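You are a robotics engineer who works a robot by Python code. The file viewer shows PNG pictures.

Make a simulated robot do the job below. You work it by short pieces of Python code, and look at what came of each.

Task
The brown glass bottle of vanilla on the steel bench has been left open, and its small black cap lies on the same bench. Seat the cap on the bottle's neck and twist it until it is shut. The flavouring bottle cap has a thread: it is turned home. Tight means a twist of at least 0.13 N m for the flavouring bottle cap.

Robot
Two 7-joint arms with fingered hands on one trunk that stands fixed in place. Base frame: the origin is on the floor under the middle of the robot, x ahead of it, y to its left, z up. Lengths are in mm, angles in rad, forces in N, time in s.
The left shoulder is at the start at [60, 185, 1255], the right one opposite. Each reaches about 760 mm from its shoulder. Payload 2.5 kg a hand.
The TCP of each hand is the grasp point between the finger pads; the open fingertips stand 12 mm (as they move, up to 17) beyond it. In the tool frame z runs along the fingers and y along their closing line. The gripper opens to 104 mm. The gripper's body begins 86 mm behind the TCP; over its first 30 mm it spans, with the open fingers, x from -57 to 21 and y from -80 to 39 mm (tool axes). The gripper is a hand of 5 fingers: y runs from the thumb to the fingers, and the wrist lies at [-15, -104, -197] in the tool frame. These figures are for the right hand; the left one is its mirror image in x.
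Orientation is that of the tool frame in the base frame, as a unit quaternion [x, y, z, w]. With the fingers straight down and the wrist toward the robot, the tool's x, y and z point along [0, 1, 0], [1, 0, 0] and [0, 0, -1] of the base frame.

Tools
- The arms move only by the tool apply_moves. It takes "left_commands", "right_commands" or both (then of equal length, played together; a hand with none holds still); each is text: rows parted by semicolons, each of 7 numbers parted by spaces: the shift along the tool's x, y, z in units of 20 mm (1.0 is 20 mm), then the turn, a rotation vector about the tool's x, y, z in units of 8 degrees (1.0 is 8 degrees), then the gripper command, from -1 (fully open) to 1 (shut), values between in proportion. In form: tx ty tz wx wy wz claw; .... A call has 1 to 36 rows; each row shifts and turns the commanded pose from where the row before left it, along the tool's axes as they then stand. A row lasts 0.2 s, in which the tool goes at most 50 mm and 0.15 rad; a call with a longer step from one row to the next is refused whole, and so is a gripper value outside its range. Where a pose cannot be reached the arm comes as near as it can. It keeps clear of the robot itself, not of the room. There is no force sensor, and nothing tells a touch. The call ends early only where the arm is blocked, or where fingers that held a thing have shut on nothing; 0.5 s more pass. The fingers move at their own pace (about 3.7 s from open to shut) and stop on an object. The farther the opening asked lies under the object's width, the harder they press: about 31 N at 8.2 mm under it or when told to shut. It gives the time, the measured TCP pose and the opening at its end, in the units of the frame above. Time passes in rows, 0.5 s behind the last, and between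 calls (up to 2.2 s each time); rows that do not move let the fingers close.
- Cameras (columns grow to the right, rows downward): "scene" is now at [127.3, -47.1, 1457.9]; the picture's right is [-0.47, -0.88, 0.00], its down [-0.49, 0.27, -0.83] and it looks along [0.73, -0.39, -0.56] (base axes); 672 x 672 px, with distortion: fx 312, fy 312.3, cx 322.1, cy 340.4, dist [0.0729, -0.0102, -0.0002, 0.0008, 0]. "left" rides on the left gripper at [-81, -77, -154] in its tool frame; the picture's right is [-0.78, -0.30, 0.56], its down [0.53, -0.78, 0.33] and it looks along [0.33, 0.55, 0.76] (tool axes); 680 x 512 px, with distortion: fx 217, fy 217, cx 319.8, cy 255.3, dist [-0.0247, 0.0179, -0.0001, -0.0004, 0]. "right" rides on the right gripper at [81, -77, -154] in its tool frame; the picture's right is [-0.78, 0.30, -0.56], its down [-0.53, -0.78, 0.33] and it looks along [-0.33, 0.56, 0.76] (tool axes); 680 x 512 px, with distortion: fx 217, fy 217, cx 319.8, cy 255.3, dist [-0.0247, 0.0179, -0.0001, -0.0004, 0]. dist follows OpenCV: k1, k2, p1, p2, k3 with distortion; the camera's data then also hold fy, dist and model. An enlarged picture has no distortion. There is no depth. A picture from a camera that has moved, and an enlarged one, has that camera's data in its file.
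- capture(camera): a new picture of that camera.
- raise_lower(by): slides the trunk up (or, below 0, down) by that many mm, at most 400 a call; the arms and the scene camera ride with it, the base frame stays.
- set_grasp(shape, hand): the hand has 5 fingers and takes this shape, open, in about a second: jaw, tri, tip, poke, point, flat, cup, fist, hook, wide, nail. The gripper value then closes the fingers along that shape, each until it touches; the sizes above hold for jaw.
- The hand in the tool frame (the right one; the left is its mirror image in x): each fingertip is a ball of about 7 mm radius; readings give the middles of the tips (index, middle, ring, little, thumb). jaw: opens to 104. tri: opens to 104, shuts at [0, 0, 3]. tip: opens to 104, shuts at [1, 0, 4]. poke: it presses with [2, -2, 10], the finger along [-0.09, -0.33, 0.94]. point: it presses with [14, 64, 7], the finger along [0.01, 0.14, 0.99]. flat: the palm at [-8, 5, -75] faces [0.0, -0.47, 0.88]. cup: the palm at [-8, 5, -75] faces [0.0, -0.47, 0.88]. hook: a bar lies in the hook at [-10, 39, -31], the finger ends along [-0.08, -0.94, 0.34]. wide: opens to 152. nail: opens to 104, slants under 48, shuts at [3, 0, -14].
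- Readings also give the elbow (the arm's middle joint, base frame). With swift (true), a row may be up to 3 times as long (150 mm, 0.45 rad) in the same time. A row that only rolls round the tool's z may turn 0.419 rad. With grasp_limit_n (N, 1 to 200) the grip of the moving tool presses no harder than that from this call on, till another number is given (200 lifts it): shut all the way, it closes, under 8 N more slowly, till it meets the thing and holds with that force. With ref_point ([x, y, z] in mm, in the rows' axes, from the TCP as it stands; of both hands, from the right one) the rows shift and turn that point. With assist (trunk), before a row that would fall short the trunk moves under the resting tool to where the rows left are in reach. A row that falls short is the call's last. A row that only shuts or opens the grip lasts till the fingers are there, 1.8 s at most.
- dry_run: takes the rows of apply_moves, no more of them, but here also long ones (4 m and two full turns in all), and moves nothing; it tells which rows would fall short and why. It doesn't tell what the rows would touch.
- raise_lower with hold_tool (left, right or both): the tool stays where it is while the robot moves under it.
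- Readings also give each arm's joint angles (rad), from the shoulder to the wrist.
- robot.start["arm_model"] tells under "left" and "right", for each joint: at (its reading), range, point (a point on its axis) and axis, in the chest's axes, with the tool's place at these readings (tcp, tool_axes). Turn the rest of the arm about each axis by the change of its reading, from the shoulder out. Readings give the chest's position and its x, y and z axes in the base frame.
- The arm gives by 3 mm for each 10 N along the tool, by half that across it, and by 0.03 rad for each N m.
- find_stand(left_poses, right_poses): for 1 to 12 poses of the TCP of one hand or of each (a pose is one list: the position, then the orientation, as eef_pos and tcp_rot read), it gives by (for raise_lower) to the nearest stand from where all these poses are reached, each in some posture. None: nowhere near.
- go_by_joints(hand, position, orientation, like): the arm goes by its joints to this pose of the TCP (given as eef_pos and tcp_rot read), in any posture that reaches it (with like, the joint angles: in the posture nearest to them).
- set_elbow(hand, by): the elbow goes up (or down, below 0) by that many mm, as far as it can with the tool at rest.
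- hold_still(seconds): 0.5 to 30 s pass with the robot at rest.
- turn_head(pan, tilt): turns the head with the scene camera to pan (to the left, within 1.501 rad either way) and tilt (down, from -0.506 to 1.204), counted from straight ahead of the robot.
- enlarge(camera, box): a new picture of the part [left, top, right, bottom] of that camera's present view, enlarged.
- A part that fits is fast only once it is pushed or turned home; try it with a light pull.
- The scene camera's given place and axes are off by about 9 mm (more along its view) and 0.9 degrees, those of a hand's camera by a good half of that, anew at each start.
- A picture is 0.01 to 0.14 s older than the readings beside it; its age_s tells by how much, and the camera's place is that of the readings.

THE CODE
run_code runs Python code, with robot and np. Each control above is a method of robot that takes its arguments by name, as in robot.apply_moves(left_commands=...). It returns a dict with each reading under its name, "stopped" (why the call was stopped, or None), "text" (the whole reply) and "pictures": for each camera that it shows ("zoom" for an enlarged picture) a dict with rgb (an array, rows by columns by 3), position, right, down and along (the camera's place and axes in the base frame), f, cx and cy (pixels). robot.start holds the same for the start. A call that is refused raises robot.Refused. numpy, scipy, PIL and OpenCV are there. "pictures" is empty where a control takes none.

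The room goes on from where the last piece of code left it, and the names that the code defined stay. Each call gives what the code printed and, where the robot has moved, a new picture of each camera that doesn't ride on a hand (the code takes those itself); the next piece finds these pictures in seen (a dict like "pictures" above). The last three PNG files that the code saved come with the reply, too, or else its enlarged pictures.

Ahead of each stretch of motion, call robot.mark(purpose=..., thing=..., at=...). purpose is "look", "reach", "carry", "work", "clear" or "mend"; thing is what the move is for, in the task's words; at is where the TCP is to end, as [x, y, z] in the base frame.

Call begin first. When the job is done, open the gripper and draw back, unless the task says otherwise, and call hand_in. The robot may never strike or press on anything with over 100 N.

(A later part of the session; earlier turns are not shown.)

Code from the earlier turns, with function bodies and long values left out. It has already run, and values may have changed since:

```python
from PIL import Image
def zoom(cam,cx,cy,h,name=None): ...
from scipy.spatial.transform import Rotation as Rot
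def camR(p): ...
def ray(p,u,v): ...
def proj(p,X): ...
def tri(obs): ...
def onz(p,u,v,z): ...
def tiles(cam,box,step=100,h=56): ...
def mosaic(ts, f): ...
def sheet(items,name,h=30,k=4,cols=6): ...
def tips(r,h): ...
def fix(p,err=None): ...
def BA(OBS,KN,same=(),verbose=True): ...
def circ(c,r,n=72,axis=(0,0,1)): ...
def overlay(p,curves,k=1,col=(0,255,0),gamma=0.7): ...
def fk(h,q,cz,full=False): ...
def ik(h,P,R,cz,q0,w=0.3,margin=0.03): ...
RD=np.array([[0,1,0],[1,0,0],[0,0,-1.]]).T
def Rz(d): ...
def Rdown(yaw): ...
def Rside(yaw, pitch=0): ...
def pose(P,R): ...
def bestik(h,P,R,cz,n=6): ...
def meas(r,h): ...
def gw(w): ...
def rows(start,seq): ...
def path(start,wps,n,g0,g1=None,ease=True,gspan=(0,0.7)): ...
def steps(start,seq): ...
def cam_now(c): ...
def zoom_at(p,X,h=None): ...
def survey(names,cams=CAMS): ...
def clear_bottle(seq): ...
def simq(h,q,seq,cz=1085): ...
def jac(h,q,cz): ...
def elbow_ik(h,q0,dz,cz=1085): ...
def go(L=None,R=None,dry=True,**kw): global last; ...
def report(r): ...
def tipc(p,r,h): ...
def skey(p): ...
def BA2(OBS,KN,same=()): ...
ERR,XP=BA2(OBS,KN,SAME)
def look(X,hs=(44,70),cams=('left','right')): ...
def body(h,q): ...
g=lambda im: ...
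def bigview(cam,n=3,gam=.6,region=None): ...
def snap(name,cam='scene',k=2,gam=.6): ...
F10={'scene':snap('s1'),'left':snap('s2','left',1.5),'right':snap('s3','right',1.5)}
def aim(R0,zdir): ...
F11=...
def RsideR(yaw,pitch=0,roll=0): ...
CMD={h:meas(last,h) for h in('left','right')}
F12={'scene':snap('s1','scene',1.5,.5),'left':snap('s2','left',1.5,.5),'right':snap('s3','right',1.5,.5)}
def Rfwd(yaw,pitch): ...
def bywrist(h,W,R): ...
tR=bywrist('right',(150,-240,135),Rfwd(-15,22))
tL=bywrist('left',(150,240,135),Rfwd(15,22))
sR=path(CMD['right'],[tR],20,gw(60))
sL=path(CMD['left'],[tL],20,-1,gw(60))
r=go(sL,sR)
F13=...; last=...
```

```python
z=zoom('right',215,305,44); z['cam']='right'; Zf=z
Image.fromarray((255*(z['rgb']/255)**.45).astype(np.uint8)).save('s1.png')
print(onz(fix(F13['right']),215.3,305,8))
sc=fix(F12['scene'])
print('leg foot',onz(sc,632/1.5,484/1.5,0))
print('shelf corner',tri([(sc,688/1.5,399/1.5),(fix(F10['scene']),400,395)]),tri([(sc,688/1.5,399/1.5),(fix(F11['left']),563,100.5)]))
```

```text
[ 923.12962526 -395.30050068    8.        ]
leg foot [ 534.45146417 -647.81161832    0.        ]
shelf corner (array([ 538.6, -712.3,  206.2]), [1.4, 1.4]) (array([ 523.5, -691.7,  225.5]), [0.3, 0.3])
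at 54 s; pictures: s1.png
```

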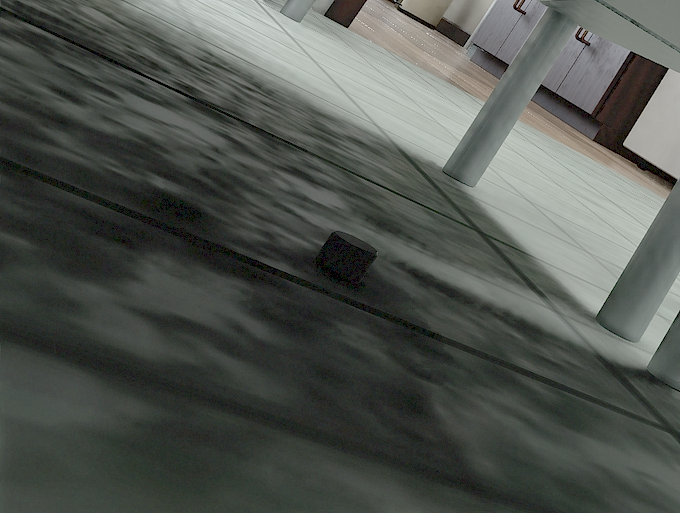

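```python
print('cap top',onz(fix(Zf),355,243,16.5),'cap mid',onz(fix(Zf),346,258,8.2))
sc=fix(F12['scene']); sc2=fix(F13['scene'])
# shelf front edge height from the low cameras
def online_x(p,u,v,x):
    o,d=ray(p,u,v); return o+d*(x-o[0])/d[0]
for zs_ in(200,220):
    print(zs_,'edge',[onz(sc,u/1.5,v/1.5,zs_).round() for u,v in((0,688),(340,548),(688,399))])
    print(' right tray',[onz(sc,u/1.5,v/1.5,zs_+10).round() for u,v in((378,472),(553,402),(485,331),(327,381))])
    print(' mid tray',[onz(sc,u/1.5,v/1.5,zs_+10).round() for u,v in((80,583),(339,485),(291,392),(69,455))])
    print(' left tray',[onz(sc2,u/1.5,v/1.5,zs_+10).round() for u,v in((416,492),(550,569),(618,495),(493,444))])
R_=fix(F13['right']); print(R_['position'])
for x in(520,540): print([online_x(R_,u/1.5,v/1.5,x).round() for u,v in((0,8),(0,73),(200,172),(200,231))])
sc=fix(F10['scene']); print('bench tray',[onz(sc,u/2,v/2,912).round() for u,v in((28,964),(313,842),(283,727),(31,818))])
```

```text
cap top [ 922.77939108 -397.1888713    16.5       ] cap mid [ 920.82093695 -396.91937876    8.2       ]
200 edge [array([544., 370., 200.]), array([540., -36., 200.]), array([ 542., -720.,  200.])]
 right tray [array([ 645., -138.,  210.]), array([ 650., -488.,  210.]), array([ 909., -486.,  210.]), array([ 909., -137.,  210.])]
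 mid tray [array([647., 282., 210.]), array([649., -73., 210.]), array([909., -68., 210.]), array([915., 286., 210.])]
 left tray [array([649., 694., 210.]), array([644., 344., 210.]), array([918., 355., 210.]), array([910., 692., 210.])]
220 edge [array([530., 356., 220.]), array([526., -36., 220.]), array([ 527., -697.,  220.])]
 right tray [array([ 627., -135.,  230.]), array([ 632., -473.,  230.]), array([ 882., -471.,  230.]), array([ 882., -134.,  230.])]
 mid tray [array([629., 271., 230.]), array([631., -72., 230.]), array([882., -67., 230.]), array([888., 274., 230.])]
 left tray [array([631., 674., 230.]), array([627., 335., 230.]), array([892., 345., 230.]), array([884., 671., 230.])]
[ 223.01598017 -160.30749276  143.90870364]
[array([520.,  -8., 224.]), array([520., -20., 198.]), array([520., -85., 220.]), array([ 520., -104.,  188.])]
[array([540.,   2., 230.]), array([540., -10., 201.]), array([540., -80., 226.]), array([ 540., -101.,  191.])]
bench tray [array([544., 407., 912.]), array([537., 148., 912.]), array([712., 150., 912.]), array([719., 408., 912.])]
at 54 s; pictures: none, as the robot has not moved
```

```python
qR=np.array(last['right_joint angles'])
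tP=np.array([470,-320,330.]); tRm=Rfwd(-10,75)
qt,e=ik('right',tP,tRm,635,np.array([0.3,0.6,-0.3,1.7,0.6,-1.0,0.4])); print(qt.round(2),e)
for t in np.linspace(0,1,11):
    P,R,pp=fk('right',qR+(qt-qR)*t,635,True); print(round(t,1),P.round(),'cam',(P+R@[81,-77,-154]).round(),'wrist',pp[5].round(),'elbow',pp[3].round())
sR=path(CMD['right'],[(tP,tRm),((640,-300,275),tRm)],20,gw(60),gw(30))
print(simq('right',qR,sR,635)[::3].round(2))
print(robot.dry_run(right_commands=rows(CMD['right'],sR))['text'])
```

```text
[-0.05  0.72  0.03  2.01  0.36 -1.05  0.5 ] 0.0004925547646405123
0.0 [ 368. -284.  157.] cam [ 223. -162.  145.] wrist [ 149. -242.  136.] elbow [  44. -174.  365.]
0.1 [ 402. -252.  193.] cam [ 224. -185.  179.] wrist [ 183. -284.  162.] elbow [  46. -194.  365.]
0.2 [ 415. -220.  212.] cam [ 225. -212.  214.] wrist [ 215. -319.  194.] elbow [  49. -215.  366.]
0.3 [ 414. -199.  218.] cam [ 231. -238.  251.] wrist [ 245. -344.  232.] elbow [  52. -236.  369.]
0.4 [ 408. -193.  215.] cam [ 244. -257.  289.] wrist [ 271. -361.  272.] elbow [  55. -256.  374.]
0.5 [ 402. -203.  211.] cam [ 264. -264.  326.] wrist [ 292. -368.  314.] elbow [  58. -275.  380.]
0.6 [ 402. -225.  211.] cam [ 287. -261.  358.] wrist [ 309. -368.  356.] elbow [  60. -295.  387.]
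0.7 [ 410. -253.  221.] cam [ 311. -252.  383.] wrist [ 320. -360.  396.] elbow [  63. -313.  396.]
0.8 [ 426. -283.  243.] cam [ 335. -242.  405.] wrist [ 325. -347.  432.] elbow [  66. -331.  407.]
0.9 [ 447. -307.  280.] cam [ 356. -231.  429.] wrist [ 324. -329.  465.] elbow [  68. -348.  419.]
1.0 [ 470. -320.  330.] cam [ 372. -220.  459.] wrist [ 318. -308.  494.] elbow [  71. -364.  432.]
[[-0.14 -0.1   0.57  0.78  2.82 -1.24 -2.96  0.  ]
 [-0.39 -0.17  0.49  1.42  2.75 -0.73 -2.78  0.  ]
 [-0.56  0.15  0.26  2.    2.83  0.1  -2.57  0.  ]
 [-0.07  1.34 -0.58  2.13  2.86  0.85 -1.46  0.01]
 [ 1.8   1.22 -2.57  1.9   2.86  0.67 -0.94 32.02]
 [ 1.69  0.84 -2.57  1.43  2.86  0.44 -0.61 30.36]
 [ 1.53  0.58 -2.57  0.99  2.86  0.23 -0.41 24.26]]
right hand would fall short: row 3, 4, 5, 6, 7, 8, 9, 10, 11, 12, 13, 14, 15, 16, 17, 18, 19, 20 (row 3: the arm would meet the robot's body; short by 16.0 mm and 0.052 rad; another posture of the arm reaches the last pose; with assist the robot looks for a place from which the rows are in reach)
right fingertips at the last pose, as now bent (base frame): [[678.0, -298.0, 278.0], [675.0, -316.0, 279.0], [615.0, -321.0, 325.0], [611.0, -332.0, 331.0], [605.0, -294.0, 260.0]]
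at 54 s; pictures: scene
```

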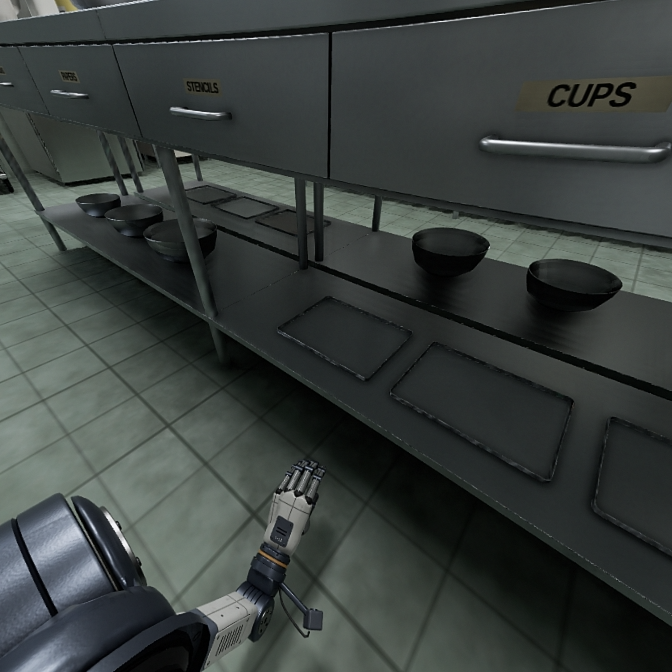

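```python
robot.mark(purpose='mend',thing='empty tray on the lower shelf, to draw out the dropped cap',at=[642,-300,265])
tP=np.array([450,-320,335.])
def gbj(h,P,R,like):
    global last
    last=robot.go_by_joints(hand=h,position=[float(x) for x in P],orientation=[float(x) for x in Rot.from_matrix(R).as_quat()],like=[float(x) for x in like]); CMD[h]=(np.array(P,float),R); print(last['stopped']); report(last)
gbj('right',tP,tRm,qt)
_go=go
def go(L=None,R=None,dry=True,**kw):
    r=_go(L,R,dry,**kw)
    if r and r['stopped']:
        for h in CMD: CMD[h]=meas(r,h)
    return r
r=go(R=path(CMD['right'],[((642,-300,268),tRm)],9,gw(60),gw(44)))
last=robot.turn_head(pan=-0.45,tilt=0.8)
zs=look([630,-300,232],(56,80),('scene','right')); ZT=zs
Image.fromarray(np.hstack([(255*(z['rgb']/255)**.5).astype(np.uint8)[(80 if z['cam']=='scene' else 0):][:512] for z in zs])).save('s1.png')
F14={'right':snap('s2','right',1.5,.5)}
```

```text
None
left pos [367.8 282.3 157.2] err [-0.6 -0.7 -0.7] roterr [-0.0009 -0.0008 -0.0043] w 60.2 q [-0.15, 0.208, -0.272, 0.689, 0.599, 1.34, -0.134]
   tips [[-5.3, 37.2, 3.8], [10.3, 37.2, 4.1], [27.1, 38.2, 0.2], [41.8, 38.6, -11.6], [0.0, -38.2, 3.2]]
right pos [ 449.5 -320.   335.2] err [-0.5  0.   0.2] roterr [-0.0001 -0.0001  0.0017] w 60.1 q [-0.14, 0.728, 0.096, 2.089, 0.367, -1.059, 0.504]
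   tips [[9.2, 37.3, 5.4], [-9.6, 37.8, 3.8], [-24.6, -6.3, -56.1], [-36.0, -7.7, -61.7], [-0.1, -38.7, 3.8]]
stopped: None clock 60.6 chest [-0.4, -0.5, 636.6] [-30.0, 910.0]
left pos [367.7 282.2 157.1] err [-0.7 -0.8 -0.8] roterr [-0.0008  0.0012 -0.0024] w 60.2 q [-0.152, 0.208, -0.272, 0.689, 0.599, 1.34, -0.134]
   tips [[-5.3, 37.2, 3.8], [10.3, 37.2, 4.1], [27.1, 38.2, 0.2], [41.8, 38.6, -11.6], [0.0, -38.2, 3.2]]
right pos [ 640.1 -299.2  269. ] err [-1.9  0.8  1. ] roterr [0.0017 0.004  0.0019] w 43.4 q [0.658, 0.391, -0.295, 0.983, 0.258, -0.695, 0.29]
   tips [[9.9, 29.4, 4.8], [-9.5, 28.8, 4.3], [-24.8, -7.0, -54.9], [-36.0, -7.7, -61.7], [0.1, -28.2, 3.2]]
at 62 s; pictures: scene, s1.png, s2.png
```

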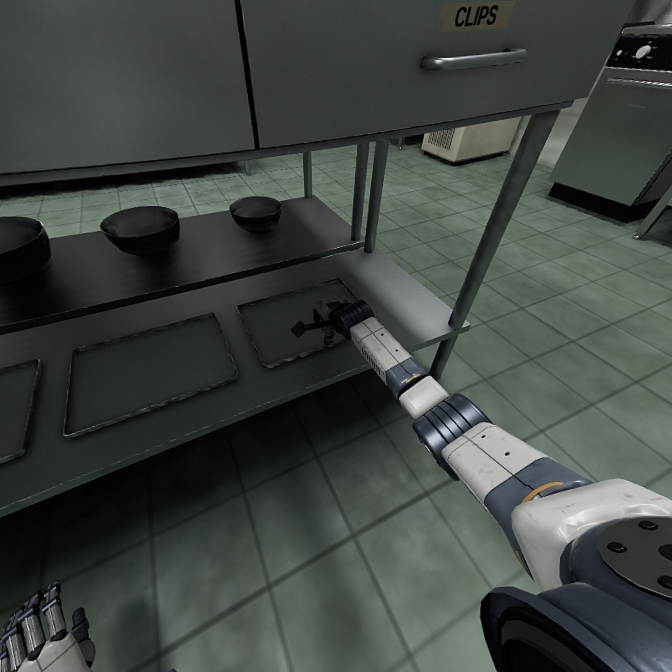

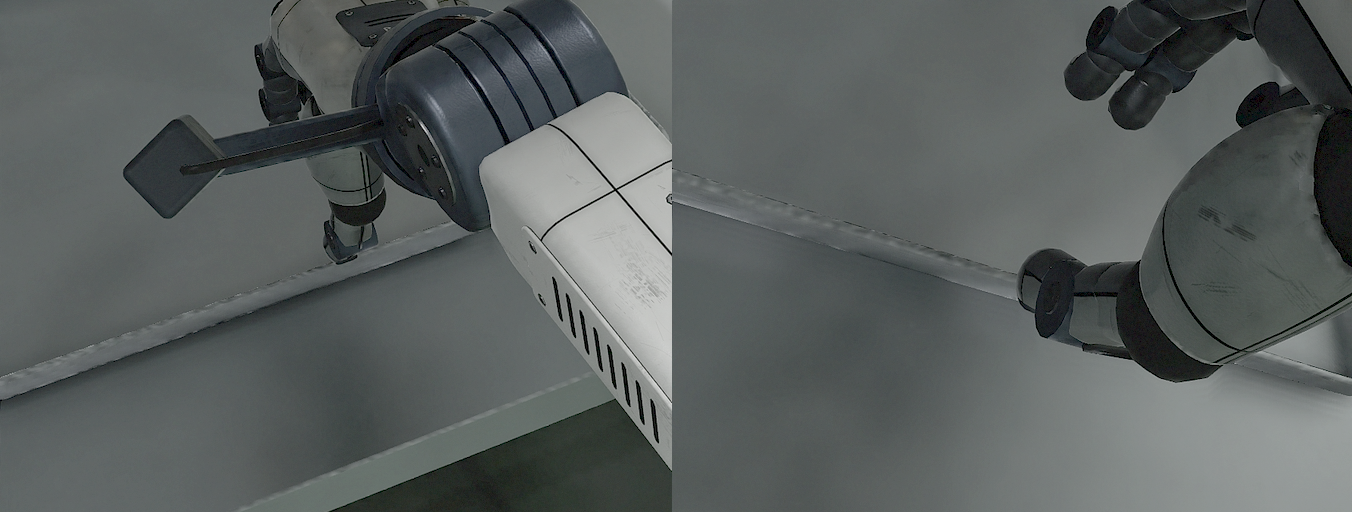

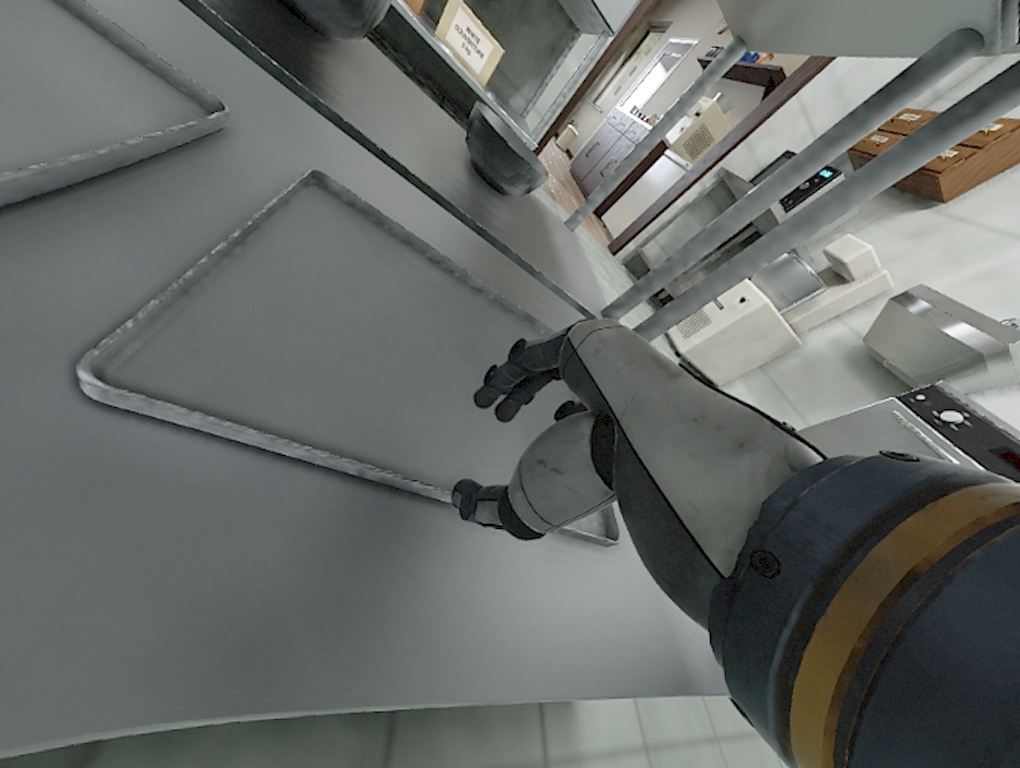

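```python
XP['T1']=np.array([629,-136,232.]); XP['T2']=np.array([880,-135,232.]); XP['T3']=np.array([632,-472,232.]); XP['T4']=np.array([527,-697,220.])
S3,_=survey(['T1','T2','T4'],['scene','right'])
sheet([(f"{i} {n} {z['cam']}",(255*(z['rgb']/255)**.5).astype(np.uint8),u,v) for i,(n,z,u,v) in enumerate(S3)],'s1',h=100,k=2,cols=3)
```

```text
at 62 s; pictures: s1.png
```

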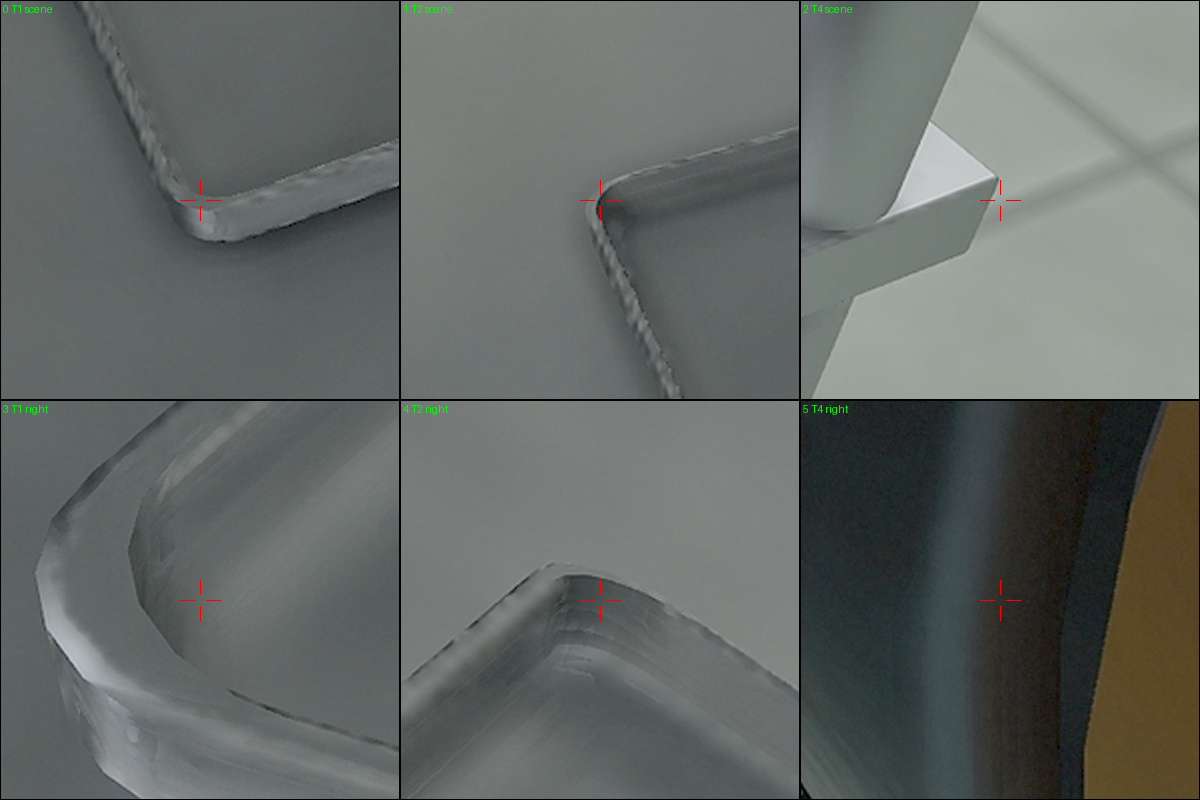

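```python
def ob(S,i,du,dv,k=2): n,z,u,v=S[i]; return (fix(z),u+du/k,v+dv/k)
t1=tri([ob(S3,0,-8,4),ob(S3,3,-108,15)]); print('rim corner',t1)
print('far',tri([ob(S3,1,0,-12),ob(S3,4,-30,-32)]))
print('foot',tri([ob(S3,0,3,38),ob(S3,3,-100,150)]))
zt=t1[0][2]
print('rim line',[onz(fix(ZT[1]),u,v,zt).round(1) for u,v in((0,170),(345,270),(670,376))],[onz(fix(ZT[0]),u,v+80,zt).round(1) for u,v in((0,376),(440,224))])
print('foot line',[online_x(fix(ZT[1]),u,v,627).round(1) for u,v in((0,201),(345,300))],[online_x(fix(ZT[0]),u,v+80,627).round(1) for u,v in((0,401),(460,238))])
```

```text
rim corner (array([ 625.8, -134. ,  234.5]), [0.6, 0.6])
far (array([ 874. , -133.8,  237.9]), [2.1, 2.1])
foot (array([ 623.8, -134.7,  225.5]), [0.8, 0.8])
rim line [array([ 623. , -207.7,  234.5]), array([ 625. , -300.2,  234.5]), array([ 623.6, -448.9,  234.5])] [array([ 625.3, -146.8,  234.5]), array([ 624.9, -348.9,  234.5])]
foot line [array([ 627. , -211.9,  211. ]), array([ 627. , -315. ,  211.9])] [array([ 627. , -145.2,  217.8]), array([ 627. , -361. ,  218.6])]
at 62 s; pictures: none, as the robot has not moved
```

```python
robot.mark(purpose='mend',thing='empty tray on the lower shelf, to draw out the dropped cap',at=[597,-300,237])
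R0=Rdown(0)
sR=path(CMD['right'],[((616,-300,252),R0),((612,-300,237.5),R0)],6,gw(44))
sR+=path(sR[-1][:2],[((597.5,-300,237.5),R0)],5,gw(44),ease=False)
r=go(R=sR)
S4,F=survey(['T1'],['scene','right'])
z=zoom_at(F['right'],[625,-300,232],70)
sheet([(f"{i} {n} {z['cam']}",(255*(z['rgb']/255)**.5).astype(np.uint8),u,v) for i,(n,z,u,v) in enumerate(S4)],'s1',h=100,k=2,cols=2)
Image.fromarray((255*(z['rgb']/255)**.5).astype(np.uint8)).save('s2.png'); print(tips(r,'right').round(1))
```

```text
stopped: None clock 65.0 chest [-0.5, -0.4, 636.6] [-30.0, 910.0]
left pos [367.7 282.2 157.2] err [-0.7 -0.8 -0.7] roterr [-0.0006 -0.0003 -0.0021] w 60.2 q [-0.15, 0.208, -0.272, 0.689, 0.599, 1.34, -0.134]
   tips [[-5.3, 37.2, 3.8], [10.3, 37.2, 4.1], [27.1, 38.2, 0.2], [41.8, 38.6, -11.6], [0.0, -38.2, 3.2]]
right pos [ 598.9 -299.7  239.4] err [1.4 0.3 1.9] roterr [ 0.     -0.0085 -0.0028] w 45.1 q [0.705, 0.45, -0.344, 0.909, 0.579, -0.888, -0.033]
   tips [[9.1, 28.8, 3.5], [-8.5, 29.8, 3.9], [-24.8, -7.0, -54.9], [-36.0, -7.7, -61.7], [0.1, -28.2, 3.2]]
[[ 627.8 -290.7  236.1]
 [ 628.7 -308.3  235.8]
 [ 591.4 -324.5  294.2]
 [ 590.6 -335.7  301. ]
 [ 570.7 -299.5  236. ]]
at 65 s; pictures: scene, s1.png, s2.png
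```

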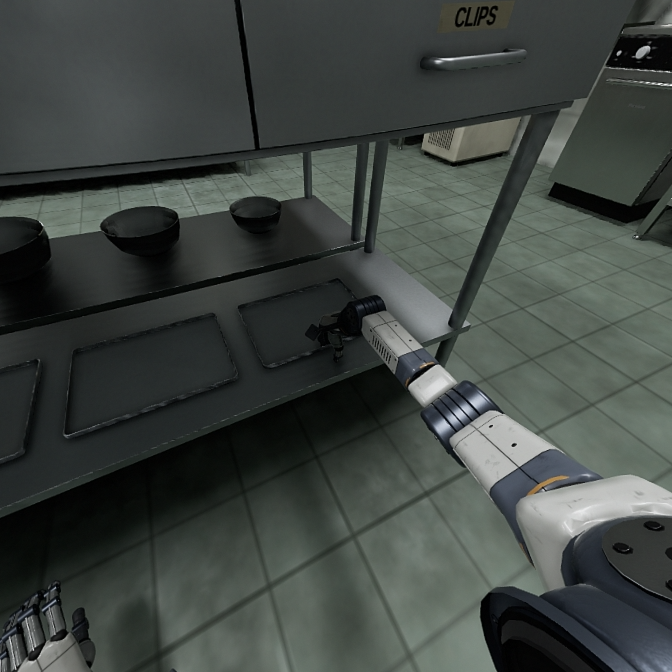

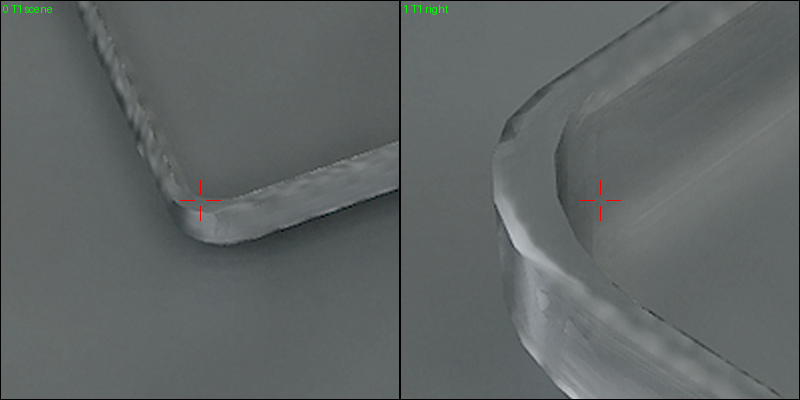

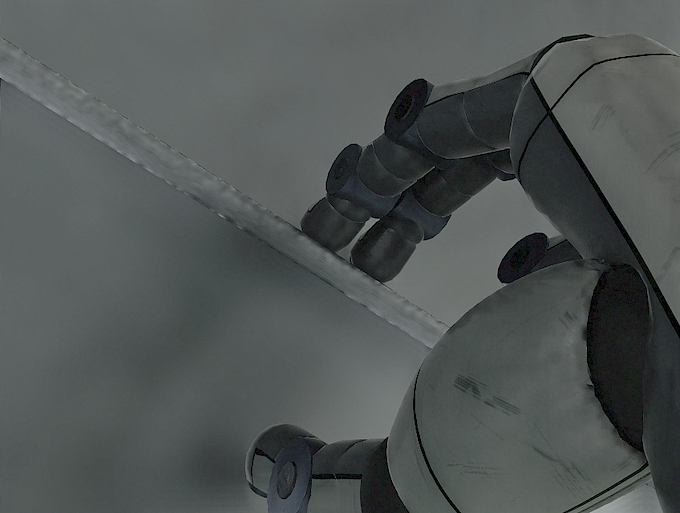

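```python
r=go(R=path(CMD['right'],[((593.5,-300,237.5),R0)],3,gw(44),ease=False))
S4,F=survey(['T1'],['scene','right'])
z=zoom_at(F['right'],[625,-300,232],70)
sheet([(f"{i} {n} {z['cam']}",(255*(z['rgb']/255)**.5).astype(np.uint8),u,v) for i,(n,z,u,v) in enumerate(S4)],'s1',h=100,k=2,cols=2)
Image.fromarray((255*(z['rgb']/255)**.5).astype(np.uint8)).save('s2.png'); print(tips(r,'right').round(1))
```

```text
stopped: None clock 66.1 chest [-0.6, -0.4, 636.6] [-30.0, 910.0]
left pos [367.7 282.2 157.3] err [-0.7 -0.8 -0.6] roterr [-0.0006 -0.0003 -0.0021] w 60.2 q [-0.15, 0.208, -0.272, 0.689, 0.599, 1.34, -0.134]
   tips [[-5.3, 37.2, 3.8], [10.3, 37.2, 4.1], [27.1, 38.2, 0.2], [41.8, 38.6, -11.6], [0.0, -38.2, 3.2]]
right pos [ 596.6 -299.1  241.2] err [3.1 0.9 3.7] roterr [-0.0014 -0.0127  0.    ] w 41.9 q [0.688, 0.459, -0.34, 0.941, 0.578, -0.897, -0.023]
   tips [[8.6, 29.0, 4.4], [-9.3, 28.1, 2.8], [-24.8, -7.0, -54.9], [-36.0, -7.7, -61.7], [-0.1, -30.1, 2.9]]
[[ 625.7 -290.5  237.2]
 [ 624.7 -308.4  238.8]
 [ 588.9 -323.8  296. ]
 [ 588.1 -335.   302.8]
 [ 566.5 -299.2  237.9]]
at 66 s; pictures: scene, s1.png, s2.png
```

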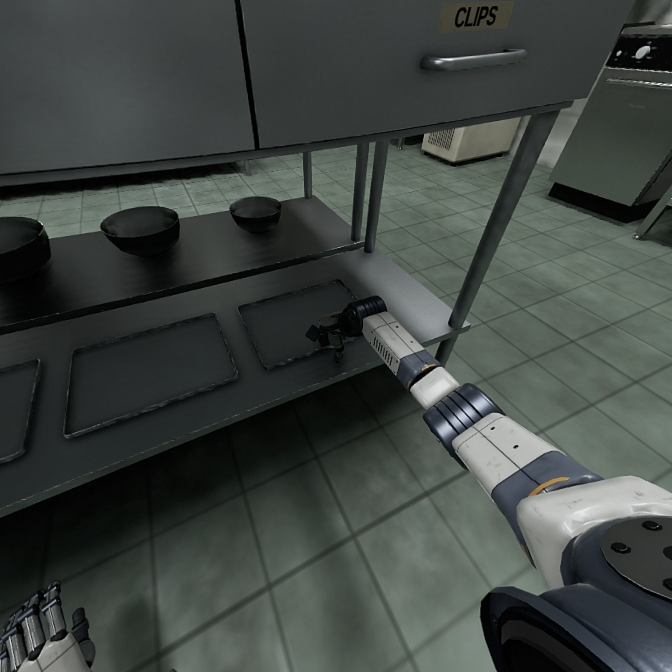

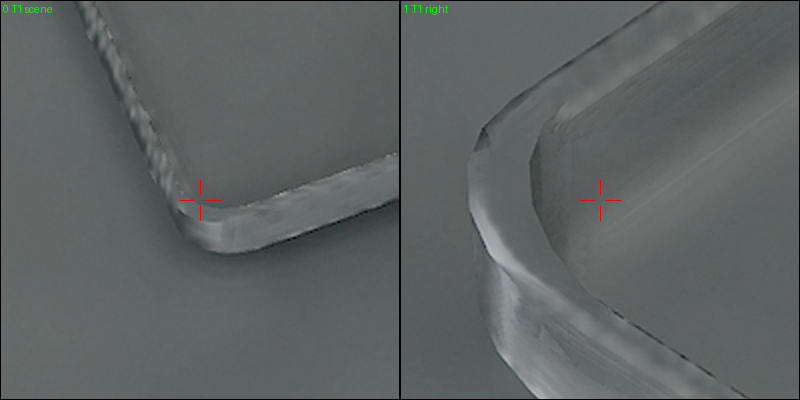

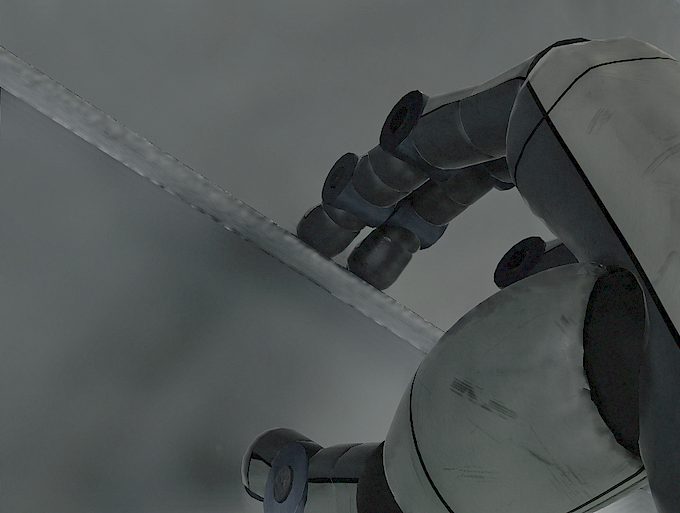

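```python
robot.mark(purpose='mend',thing='empty tray on the lower shelf, to draw out the dropped cap',at=[635,-450,255])
RP=Rfwd(-25,66)
sR=path(CMD['right'],[((598,-302,262),R0),((615,-380,305),RP)],8,gw(44))
tL=bywrist('left',(170,200,150),Rfwd(-22,22))
sL=path(CMD['left'],[tL],8,gw(60))
r=go(sL,sR)
if r:
    last=robot.raise_lower(by=-30)
    for h in CMD: CMD[h]=(CMD[h][0]-[0,0,30],CMD[h][1])
    last=robot.set_grasp(shape='poke',hand='right'); report(last)
    r=go(R=path(CMD['right'],[((636,-446,256),RP)],5,-1))
    XP['T3']=np.array([624,-466,234.5])
    S5,F=survey(['T1','T3'],['scene','right'])
    sheet([(f"{i} {n} {z['cam']}",(255*(z['rgb']/255)**.5).astype(np.uint8),u,v) for i,(n,z,u,v) in enumerate(S5)],'s1',h=100,k=2,cols=4)
    print(tips(last,'right').round(1)); F15=snap('s2','right',1.3,.5)
```

```text
stopped: None clock 68.2 chest [-0.4, -0.5, 636.6] [-30.0, 910.0]
left pos [369.7 103.7 172.5] err [-0.6  0.8 -0.4] roterr [-0.0013  0.0051 -0.0022] w 60.2 q [-0.127, 0.281, -0.59, 0.866, 0.295, 1.208, -0.009]
   tips [[-5.3, 37.2, 3.8], [10.3, 37.2, 4.1], [27.1, 38.2, 0.2], [41.8, 38.6, -11.6], [0.0, -38.2, 3.2]]
right pos [ 615.2 -379.   305.1] err [0.2 1.  0.1] roterr [0.0041 0.0022 0.0013] w 43.5 q [0.483, 0.463, -0.141, 1.237, -0.056, -0.745, 0.623]
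   tips [[8.7, 29.6, 4.1], [-9.3, 28.1, 2.8], [-24.8, -7.0, -54.9], [-36.0, -7.7, -61.7], [-0.1, -30.1, 2.9]]
left pos [370.  103.5 141.6] err [-0.3  0.6 -1.3] roterr [-0.0028  0.0074 -0.0018] w 60.2 q [-0.12, 0.286, -0.613, 0.862, 0.319, 1.213, -0.017]
   tips [[-5.3, 37.2, 3.8], [10.3, 37.2, 4.1], [27.1, 38.2, 0.2], [41.8, 38.6, -11.6], [0.0, -38.2, 3.2]]
right pos [ 615.1 -379.6  275.8] err [0.1 0.4 0.8] roterr [0.0045 0.0052 0.0028] w 0.0 q [0.483, 0.475, -0.161, 1.241, -0.052, -0.749, 0.641]
   tips [[2.8, 7.3, 5.0], [-9.5, -3.1, -42.1], [-24.7, -8.2, -48.9], [-38.3, -7.5, -54.7], [9.6, 0.4, -38.7]]
stopped: None clock 72.2 chest [0.8, 0.3, 605.5] [0.0, 940.0]
left pos [369.9 103.6 141.5] err [-0.4  0.7 -1.4] roterr [-0.0012  0.0079  0.0012] w 60.2 q [-0.12, 0.286, -0.613, 0.864, 0.319, 1.211, -0.017]
   tips [[-5.3, 37.2, 3.8], [10.3, 37.2, 4.1], [27.1, 38.2, 0.2], [41.8, 38.6, -11.6], [0.0, -38.2, 3.2]]
right pos [ 635.3 -446.4  257.8] err [-0.7 -0.4  1.8] roterr [ 0.0009 -0.0045  0.0024] w 0.0 q [0.668, 0.534, -0.209, 0.813, 0.126, -0.464, 0.489]
   tips [[2.8, 0.3, 2.2], [-9.3, -3.3, -47.2], [-24.2, -8.1, -54.7], [-38.0, -8.2, -62.4], [5.8, -2.8, -41.1]]
[[ 637.5 -444.3  255.9]
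 [ 611.  -445.5  299.5]
 [ 598.  -455.9  304.3]
 [ 589.3 -467.1  311.2]
 [ 620.1 -433.1  294.2]]
at 72 s; pictures: scene, s1.png, s2.png
```

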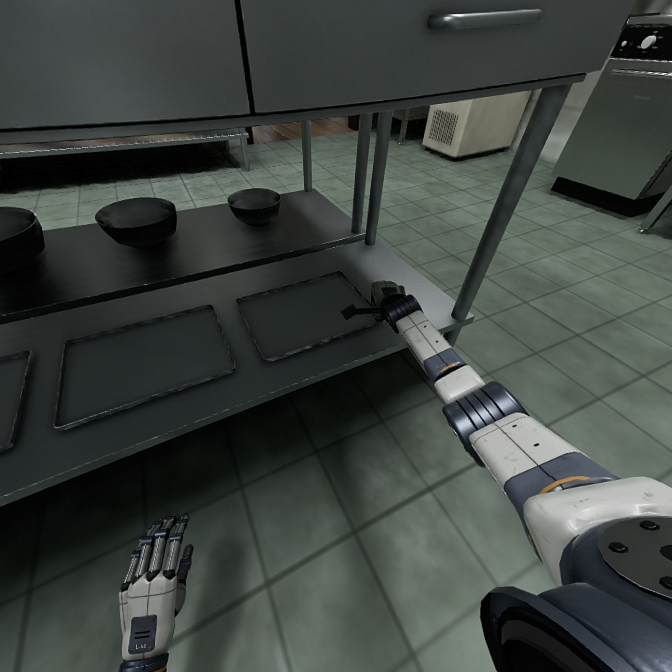

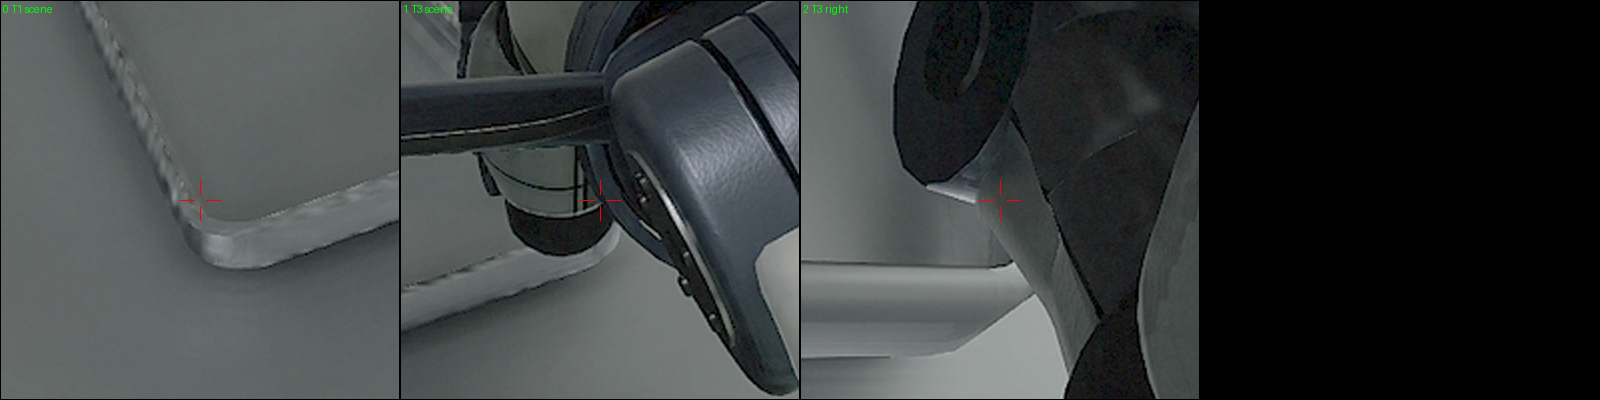

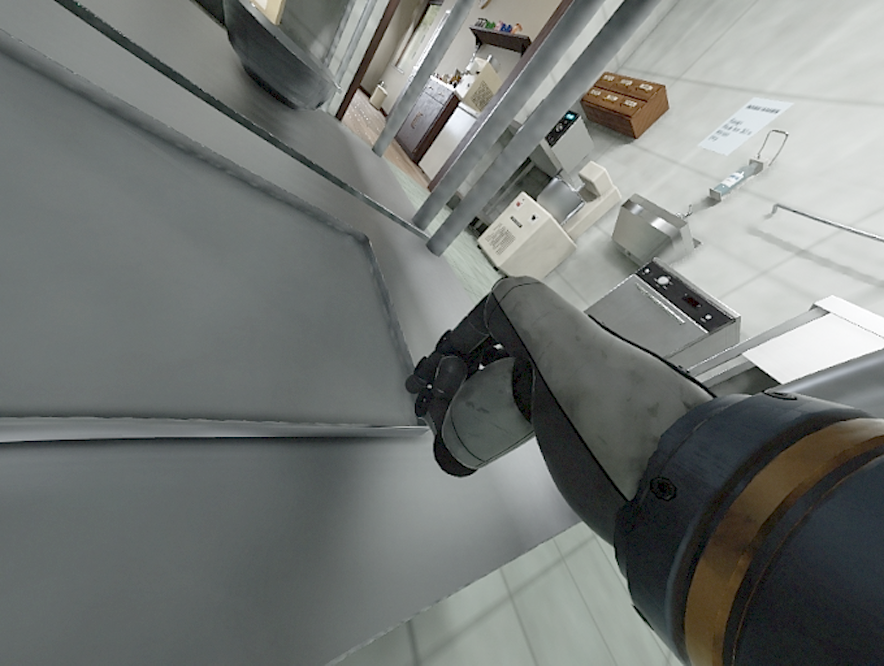

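```python
print('T3',onz(*ob(S5,1,10,40),234.5),onz(*ob(S5,2,10,80),234.5),'T1',onz(*ob(S5,0,2,26),234.5))
r=go(R=path(CMD['right'],[((632,-448,234.0),RP)],5,-1)); print(tips(last,'right')[0].round(1))
```

```text
T3 [ 611.7701223  -460.51192805  234.5       ] [ 617.09025946 -464.05163061  234.5       ] T1 [ 620.02047332 -133.79951641  234.5       ]
stopped: None clock 73.6 chest [0.7, 0.4, 605.6] [0.0, 940.0]
left pos [369.9 103.6 141.5] err [-0.4  0.7 -1.4] roterr [-0.0012  0.0079  0.0012] w 60.2 q [-0.12, 0.286, -0.613, 0.862, 0.319, 1.213, -0.017]
   tips [[-5.3, 37.2, 3.8], [10.3, 37.2, 4.1], [27.1, 38.2, 0.2], [41.8, 38.6, -11.6], [0.0, -38.2, 3.2]]
right pos [ 634.  -447.3  238. ] err [2.  0.7 4. ] roterr [ 0.0005 -0.0076  0.0009] w 0.0 q [0.67, 0.51, -0.204, 0.728, 0.096, -0.384, 0.499]
   tips [[2.1, -0.3, 3.6], [-9.3, -3.3, -47.2], [-24.2, -8.1, -54.7], [-38.0, -8.2, -62.4], [5.8, -2.8, -41.1]]
[ 636.  -445.9  234.6]
at 74 s; pictures: scene
```

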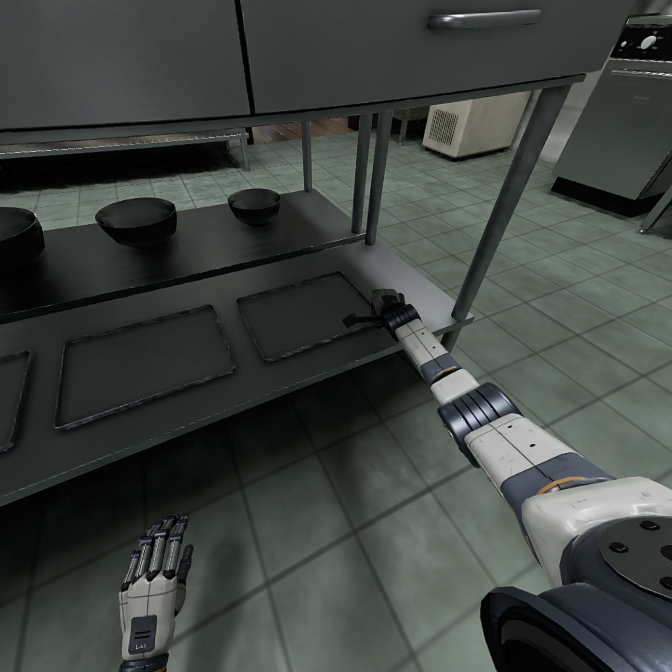

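```python
robot.mark(purpose='mend',thing='empty tray, drawn to the shelf edge',at=[450,-398,237])
r=go(R=path(CMD['right'],[((622,-455,236.5),RP),((520,-423,236.8),RP)],12,-1)); print(tips(last,'right')[0].round(1))
def view(X,hs=(110,),cams=('scene',),curves=(),name='s1',gam=.5):
    zs=[z for z in look(X,hs,cams) if z is not None]
    Image.fromarray(np.hstack([overlay(z,curves,gamma=gam)[(80 if z['cam']=='scene' and len(zs)>1 else 0):][:(512 if len(zs)>1 else 999)] for z in zs])).save(name+'.png'); return zs
V=view([680,-310,230]); p=snap('s2','right',1,.5)
```

```text
stopped: None clock 76.5 chest [-0.6, -0.0, 604.1] [0.0, 940.0]
left pos [369.9 103.6 141.5] err [-0.4  0.7 -1.4] roterr [-0.0012  0.0079  0.0012] w 60.2 q [-0.124, 0.29, -0.611, 0.871, 0.319, 1.208, -0.019]
   tips [[-5.3, 37.2, 3.8], [10.3, 37.2, 4.1], [27.1, 38.2, 0.2], [41.8, 38.6, -11.6], [0.0, -38.2, 3.2]]
right pos [ 519.7 -421.1  236.5] err [-0.3  1.9 -0.3] roterr [ 0.0025 -0.0063  0.    ] w 0.0 q [0.065, 0.609, 0.01, 1.513, 0.017, -0.648, 0.691]
   tips [[2.6, 4.4, 3.3], [-9.3, -3.3, -47.2], [-24.2, -8.1, -54.7], [-38.0, -8.2, -62.4], [5.8, -2.8, -41.1]]
[ 525.7 -421.   235.3]
at 76 s; pictures: scene, s1.png, s2.png
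```

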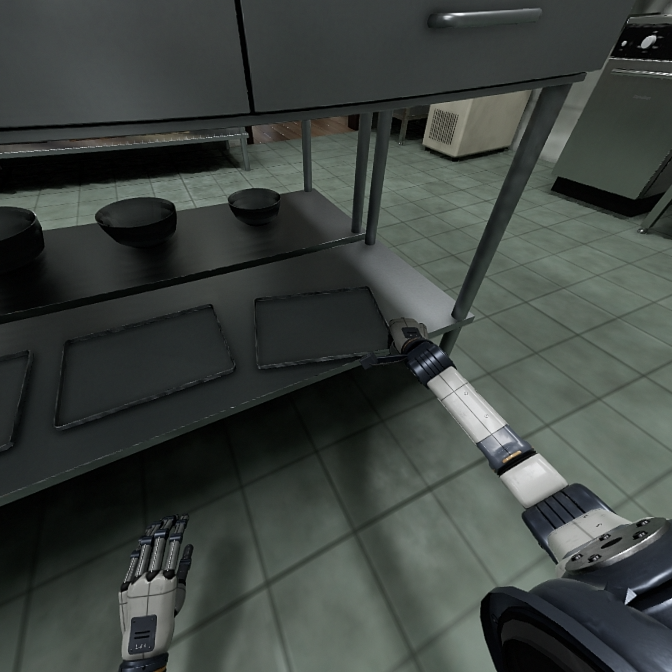

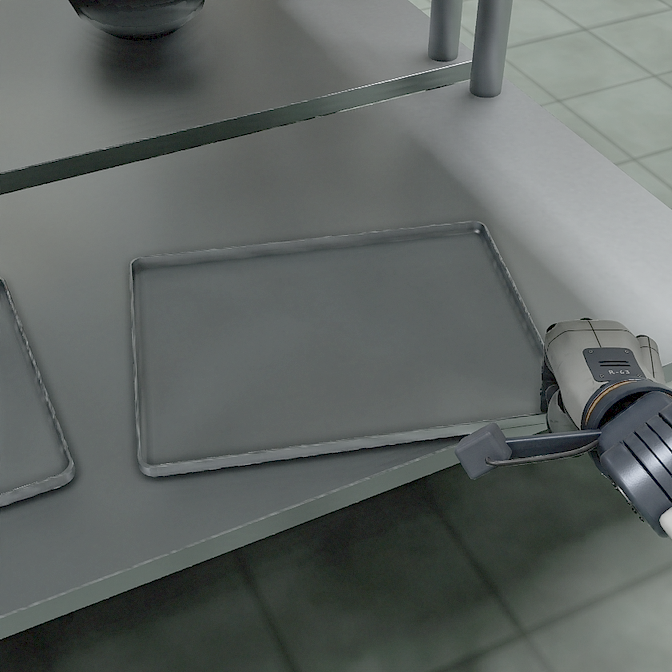

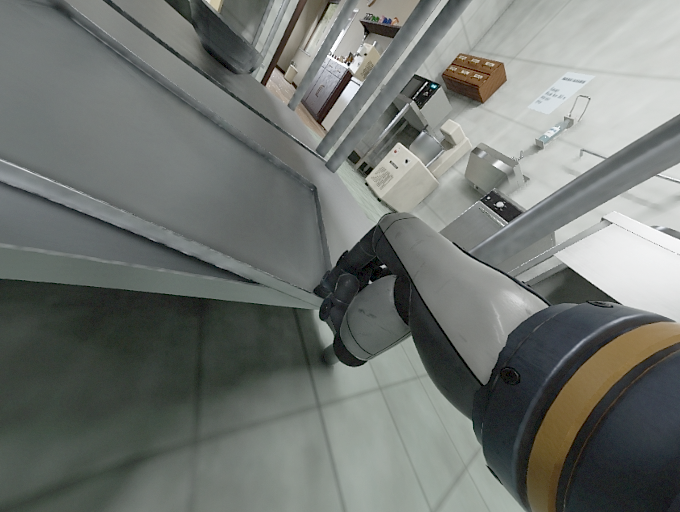

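```python
sR=path(CMD['right'],[((438,-392,236.8),RP)],10,-1)
sR+=path(sR[-1][:2],[((444,-390,246),RP),((436,-390,285),RP)],4,-1)
r=go(R=sR)
V=view([620,-310,230]); p=snap('s2','right',1,.5); Vr=p
```

```text
stopped: None clock 79.5 chest [-0.9, 0.6, 606.1] [0.0, 940.0]
left pos [370.  103.5 141.6] err [-0.3  0.6 -1.3] roterr [-0.0028  0.0074 -0.0018] w 60.2 q [-0.12, 0.286, -0.613, 0.862, 0.319, 1.213, -0.017]
   tips [[-5.3, 37.2, 3.8], [10.3, 37.2, 4.1], [27.1, 38.2, 0.2], [41.8, 38.6, -11.6], [0.0, -38.2, 3.2]]
right pos [ 436.5 -389.   285.4] err [0.5 1.  0.4] roterr [ 0.0042 -0.0024  0.0028] w 0.0 q [-0.316, 0.627, 0.204, 2.032, 0.016, -0.86, 0.75]
   tips [[3.8, 1.0, 3.2], [-9.3, -3.3, -47.2], [-24.2, -8.1, -54.7], [-38.0, -8.2, -62.4], [5.8, -2.8, -41.1]]
at 80 s; pictures: scene, s1.png, s2.png
```

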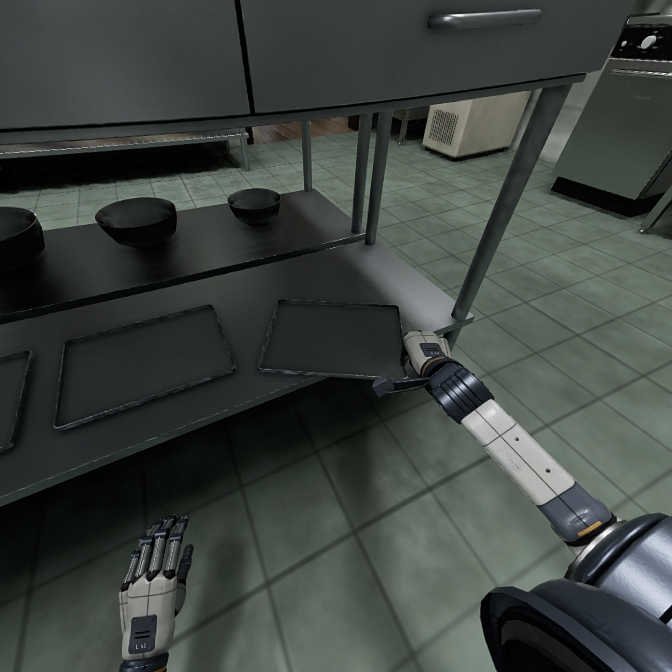

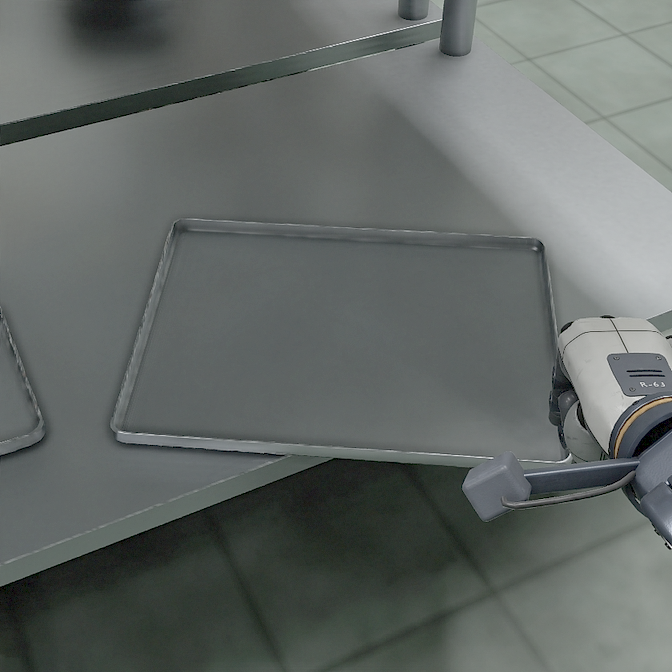

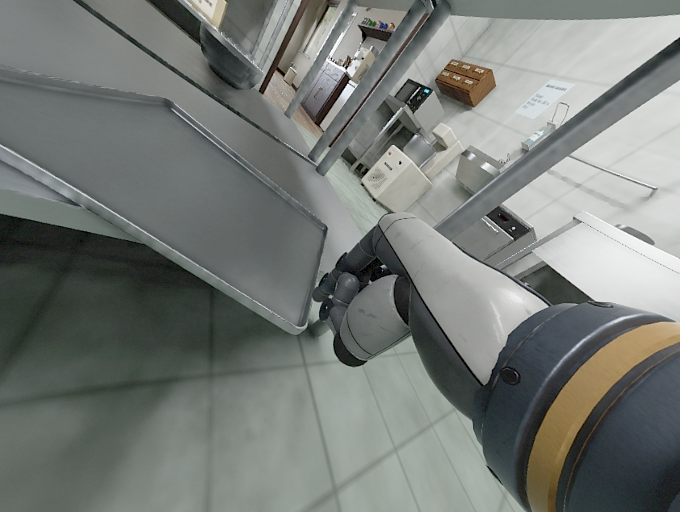

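```python
sc=fix(V[0]); rr=fix(Vr)
for nm,a,b in(('T3',(567,459),(301,329)),('T4',(541,240),(326,226)),('T2',(177,221),(169,99))):
    print(nm,tri([(sc,*a),(rr,*b)]),onz(sc,*a,235).round(1),onz(rr,*b,235).round(1))
print('T1',onz(sc,114,430,235).round(1))
# cap again, from the left camera
pl=cam_now('left'); zl=zoom_at(pl,[922,-397,8],44); Image.fromarray(overlay(zl,[circ([922,-397,16.5],12.5,16)],gamma=.4)).save('s1.png')
z=zoom_at(Vr,[434,-396,232],50); Image.fromarray(overlay(z,[],gamma=.5)).save('s2.png'); Zc=z
```

```text
T3 (array([ 428.9, -397.5,  237.8]), [1.0, 1.0]) [ 431.6 -399.9  235. ] [ 429.3 -399.4  235. ]
T4 (array([ 647.1, -529.3,  235.4]), [0.8, 0.8]) [ 647.  -530.2  235. ] [ 648.2 -529.3  235. ]
T2 (array([ 814.8, -243.5,  236.9]), [0.8, 0.8]) [ 816.6 -243.4  235. ] [ 822.  -243.9  235. ]
T1 [ 599.6 -114.3  235. ]
at 80 s; pictures: s1.png, s2.png
```

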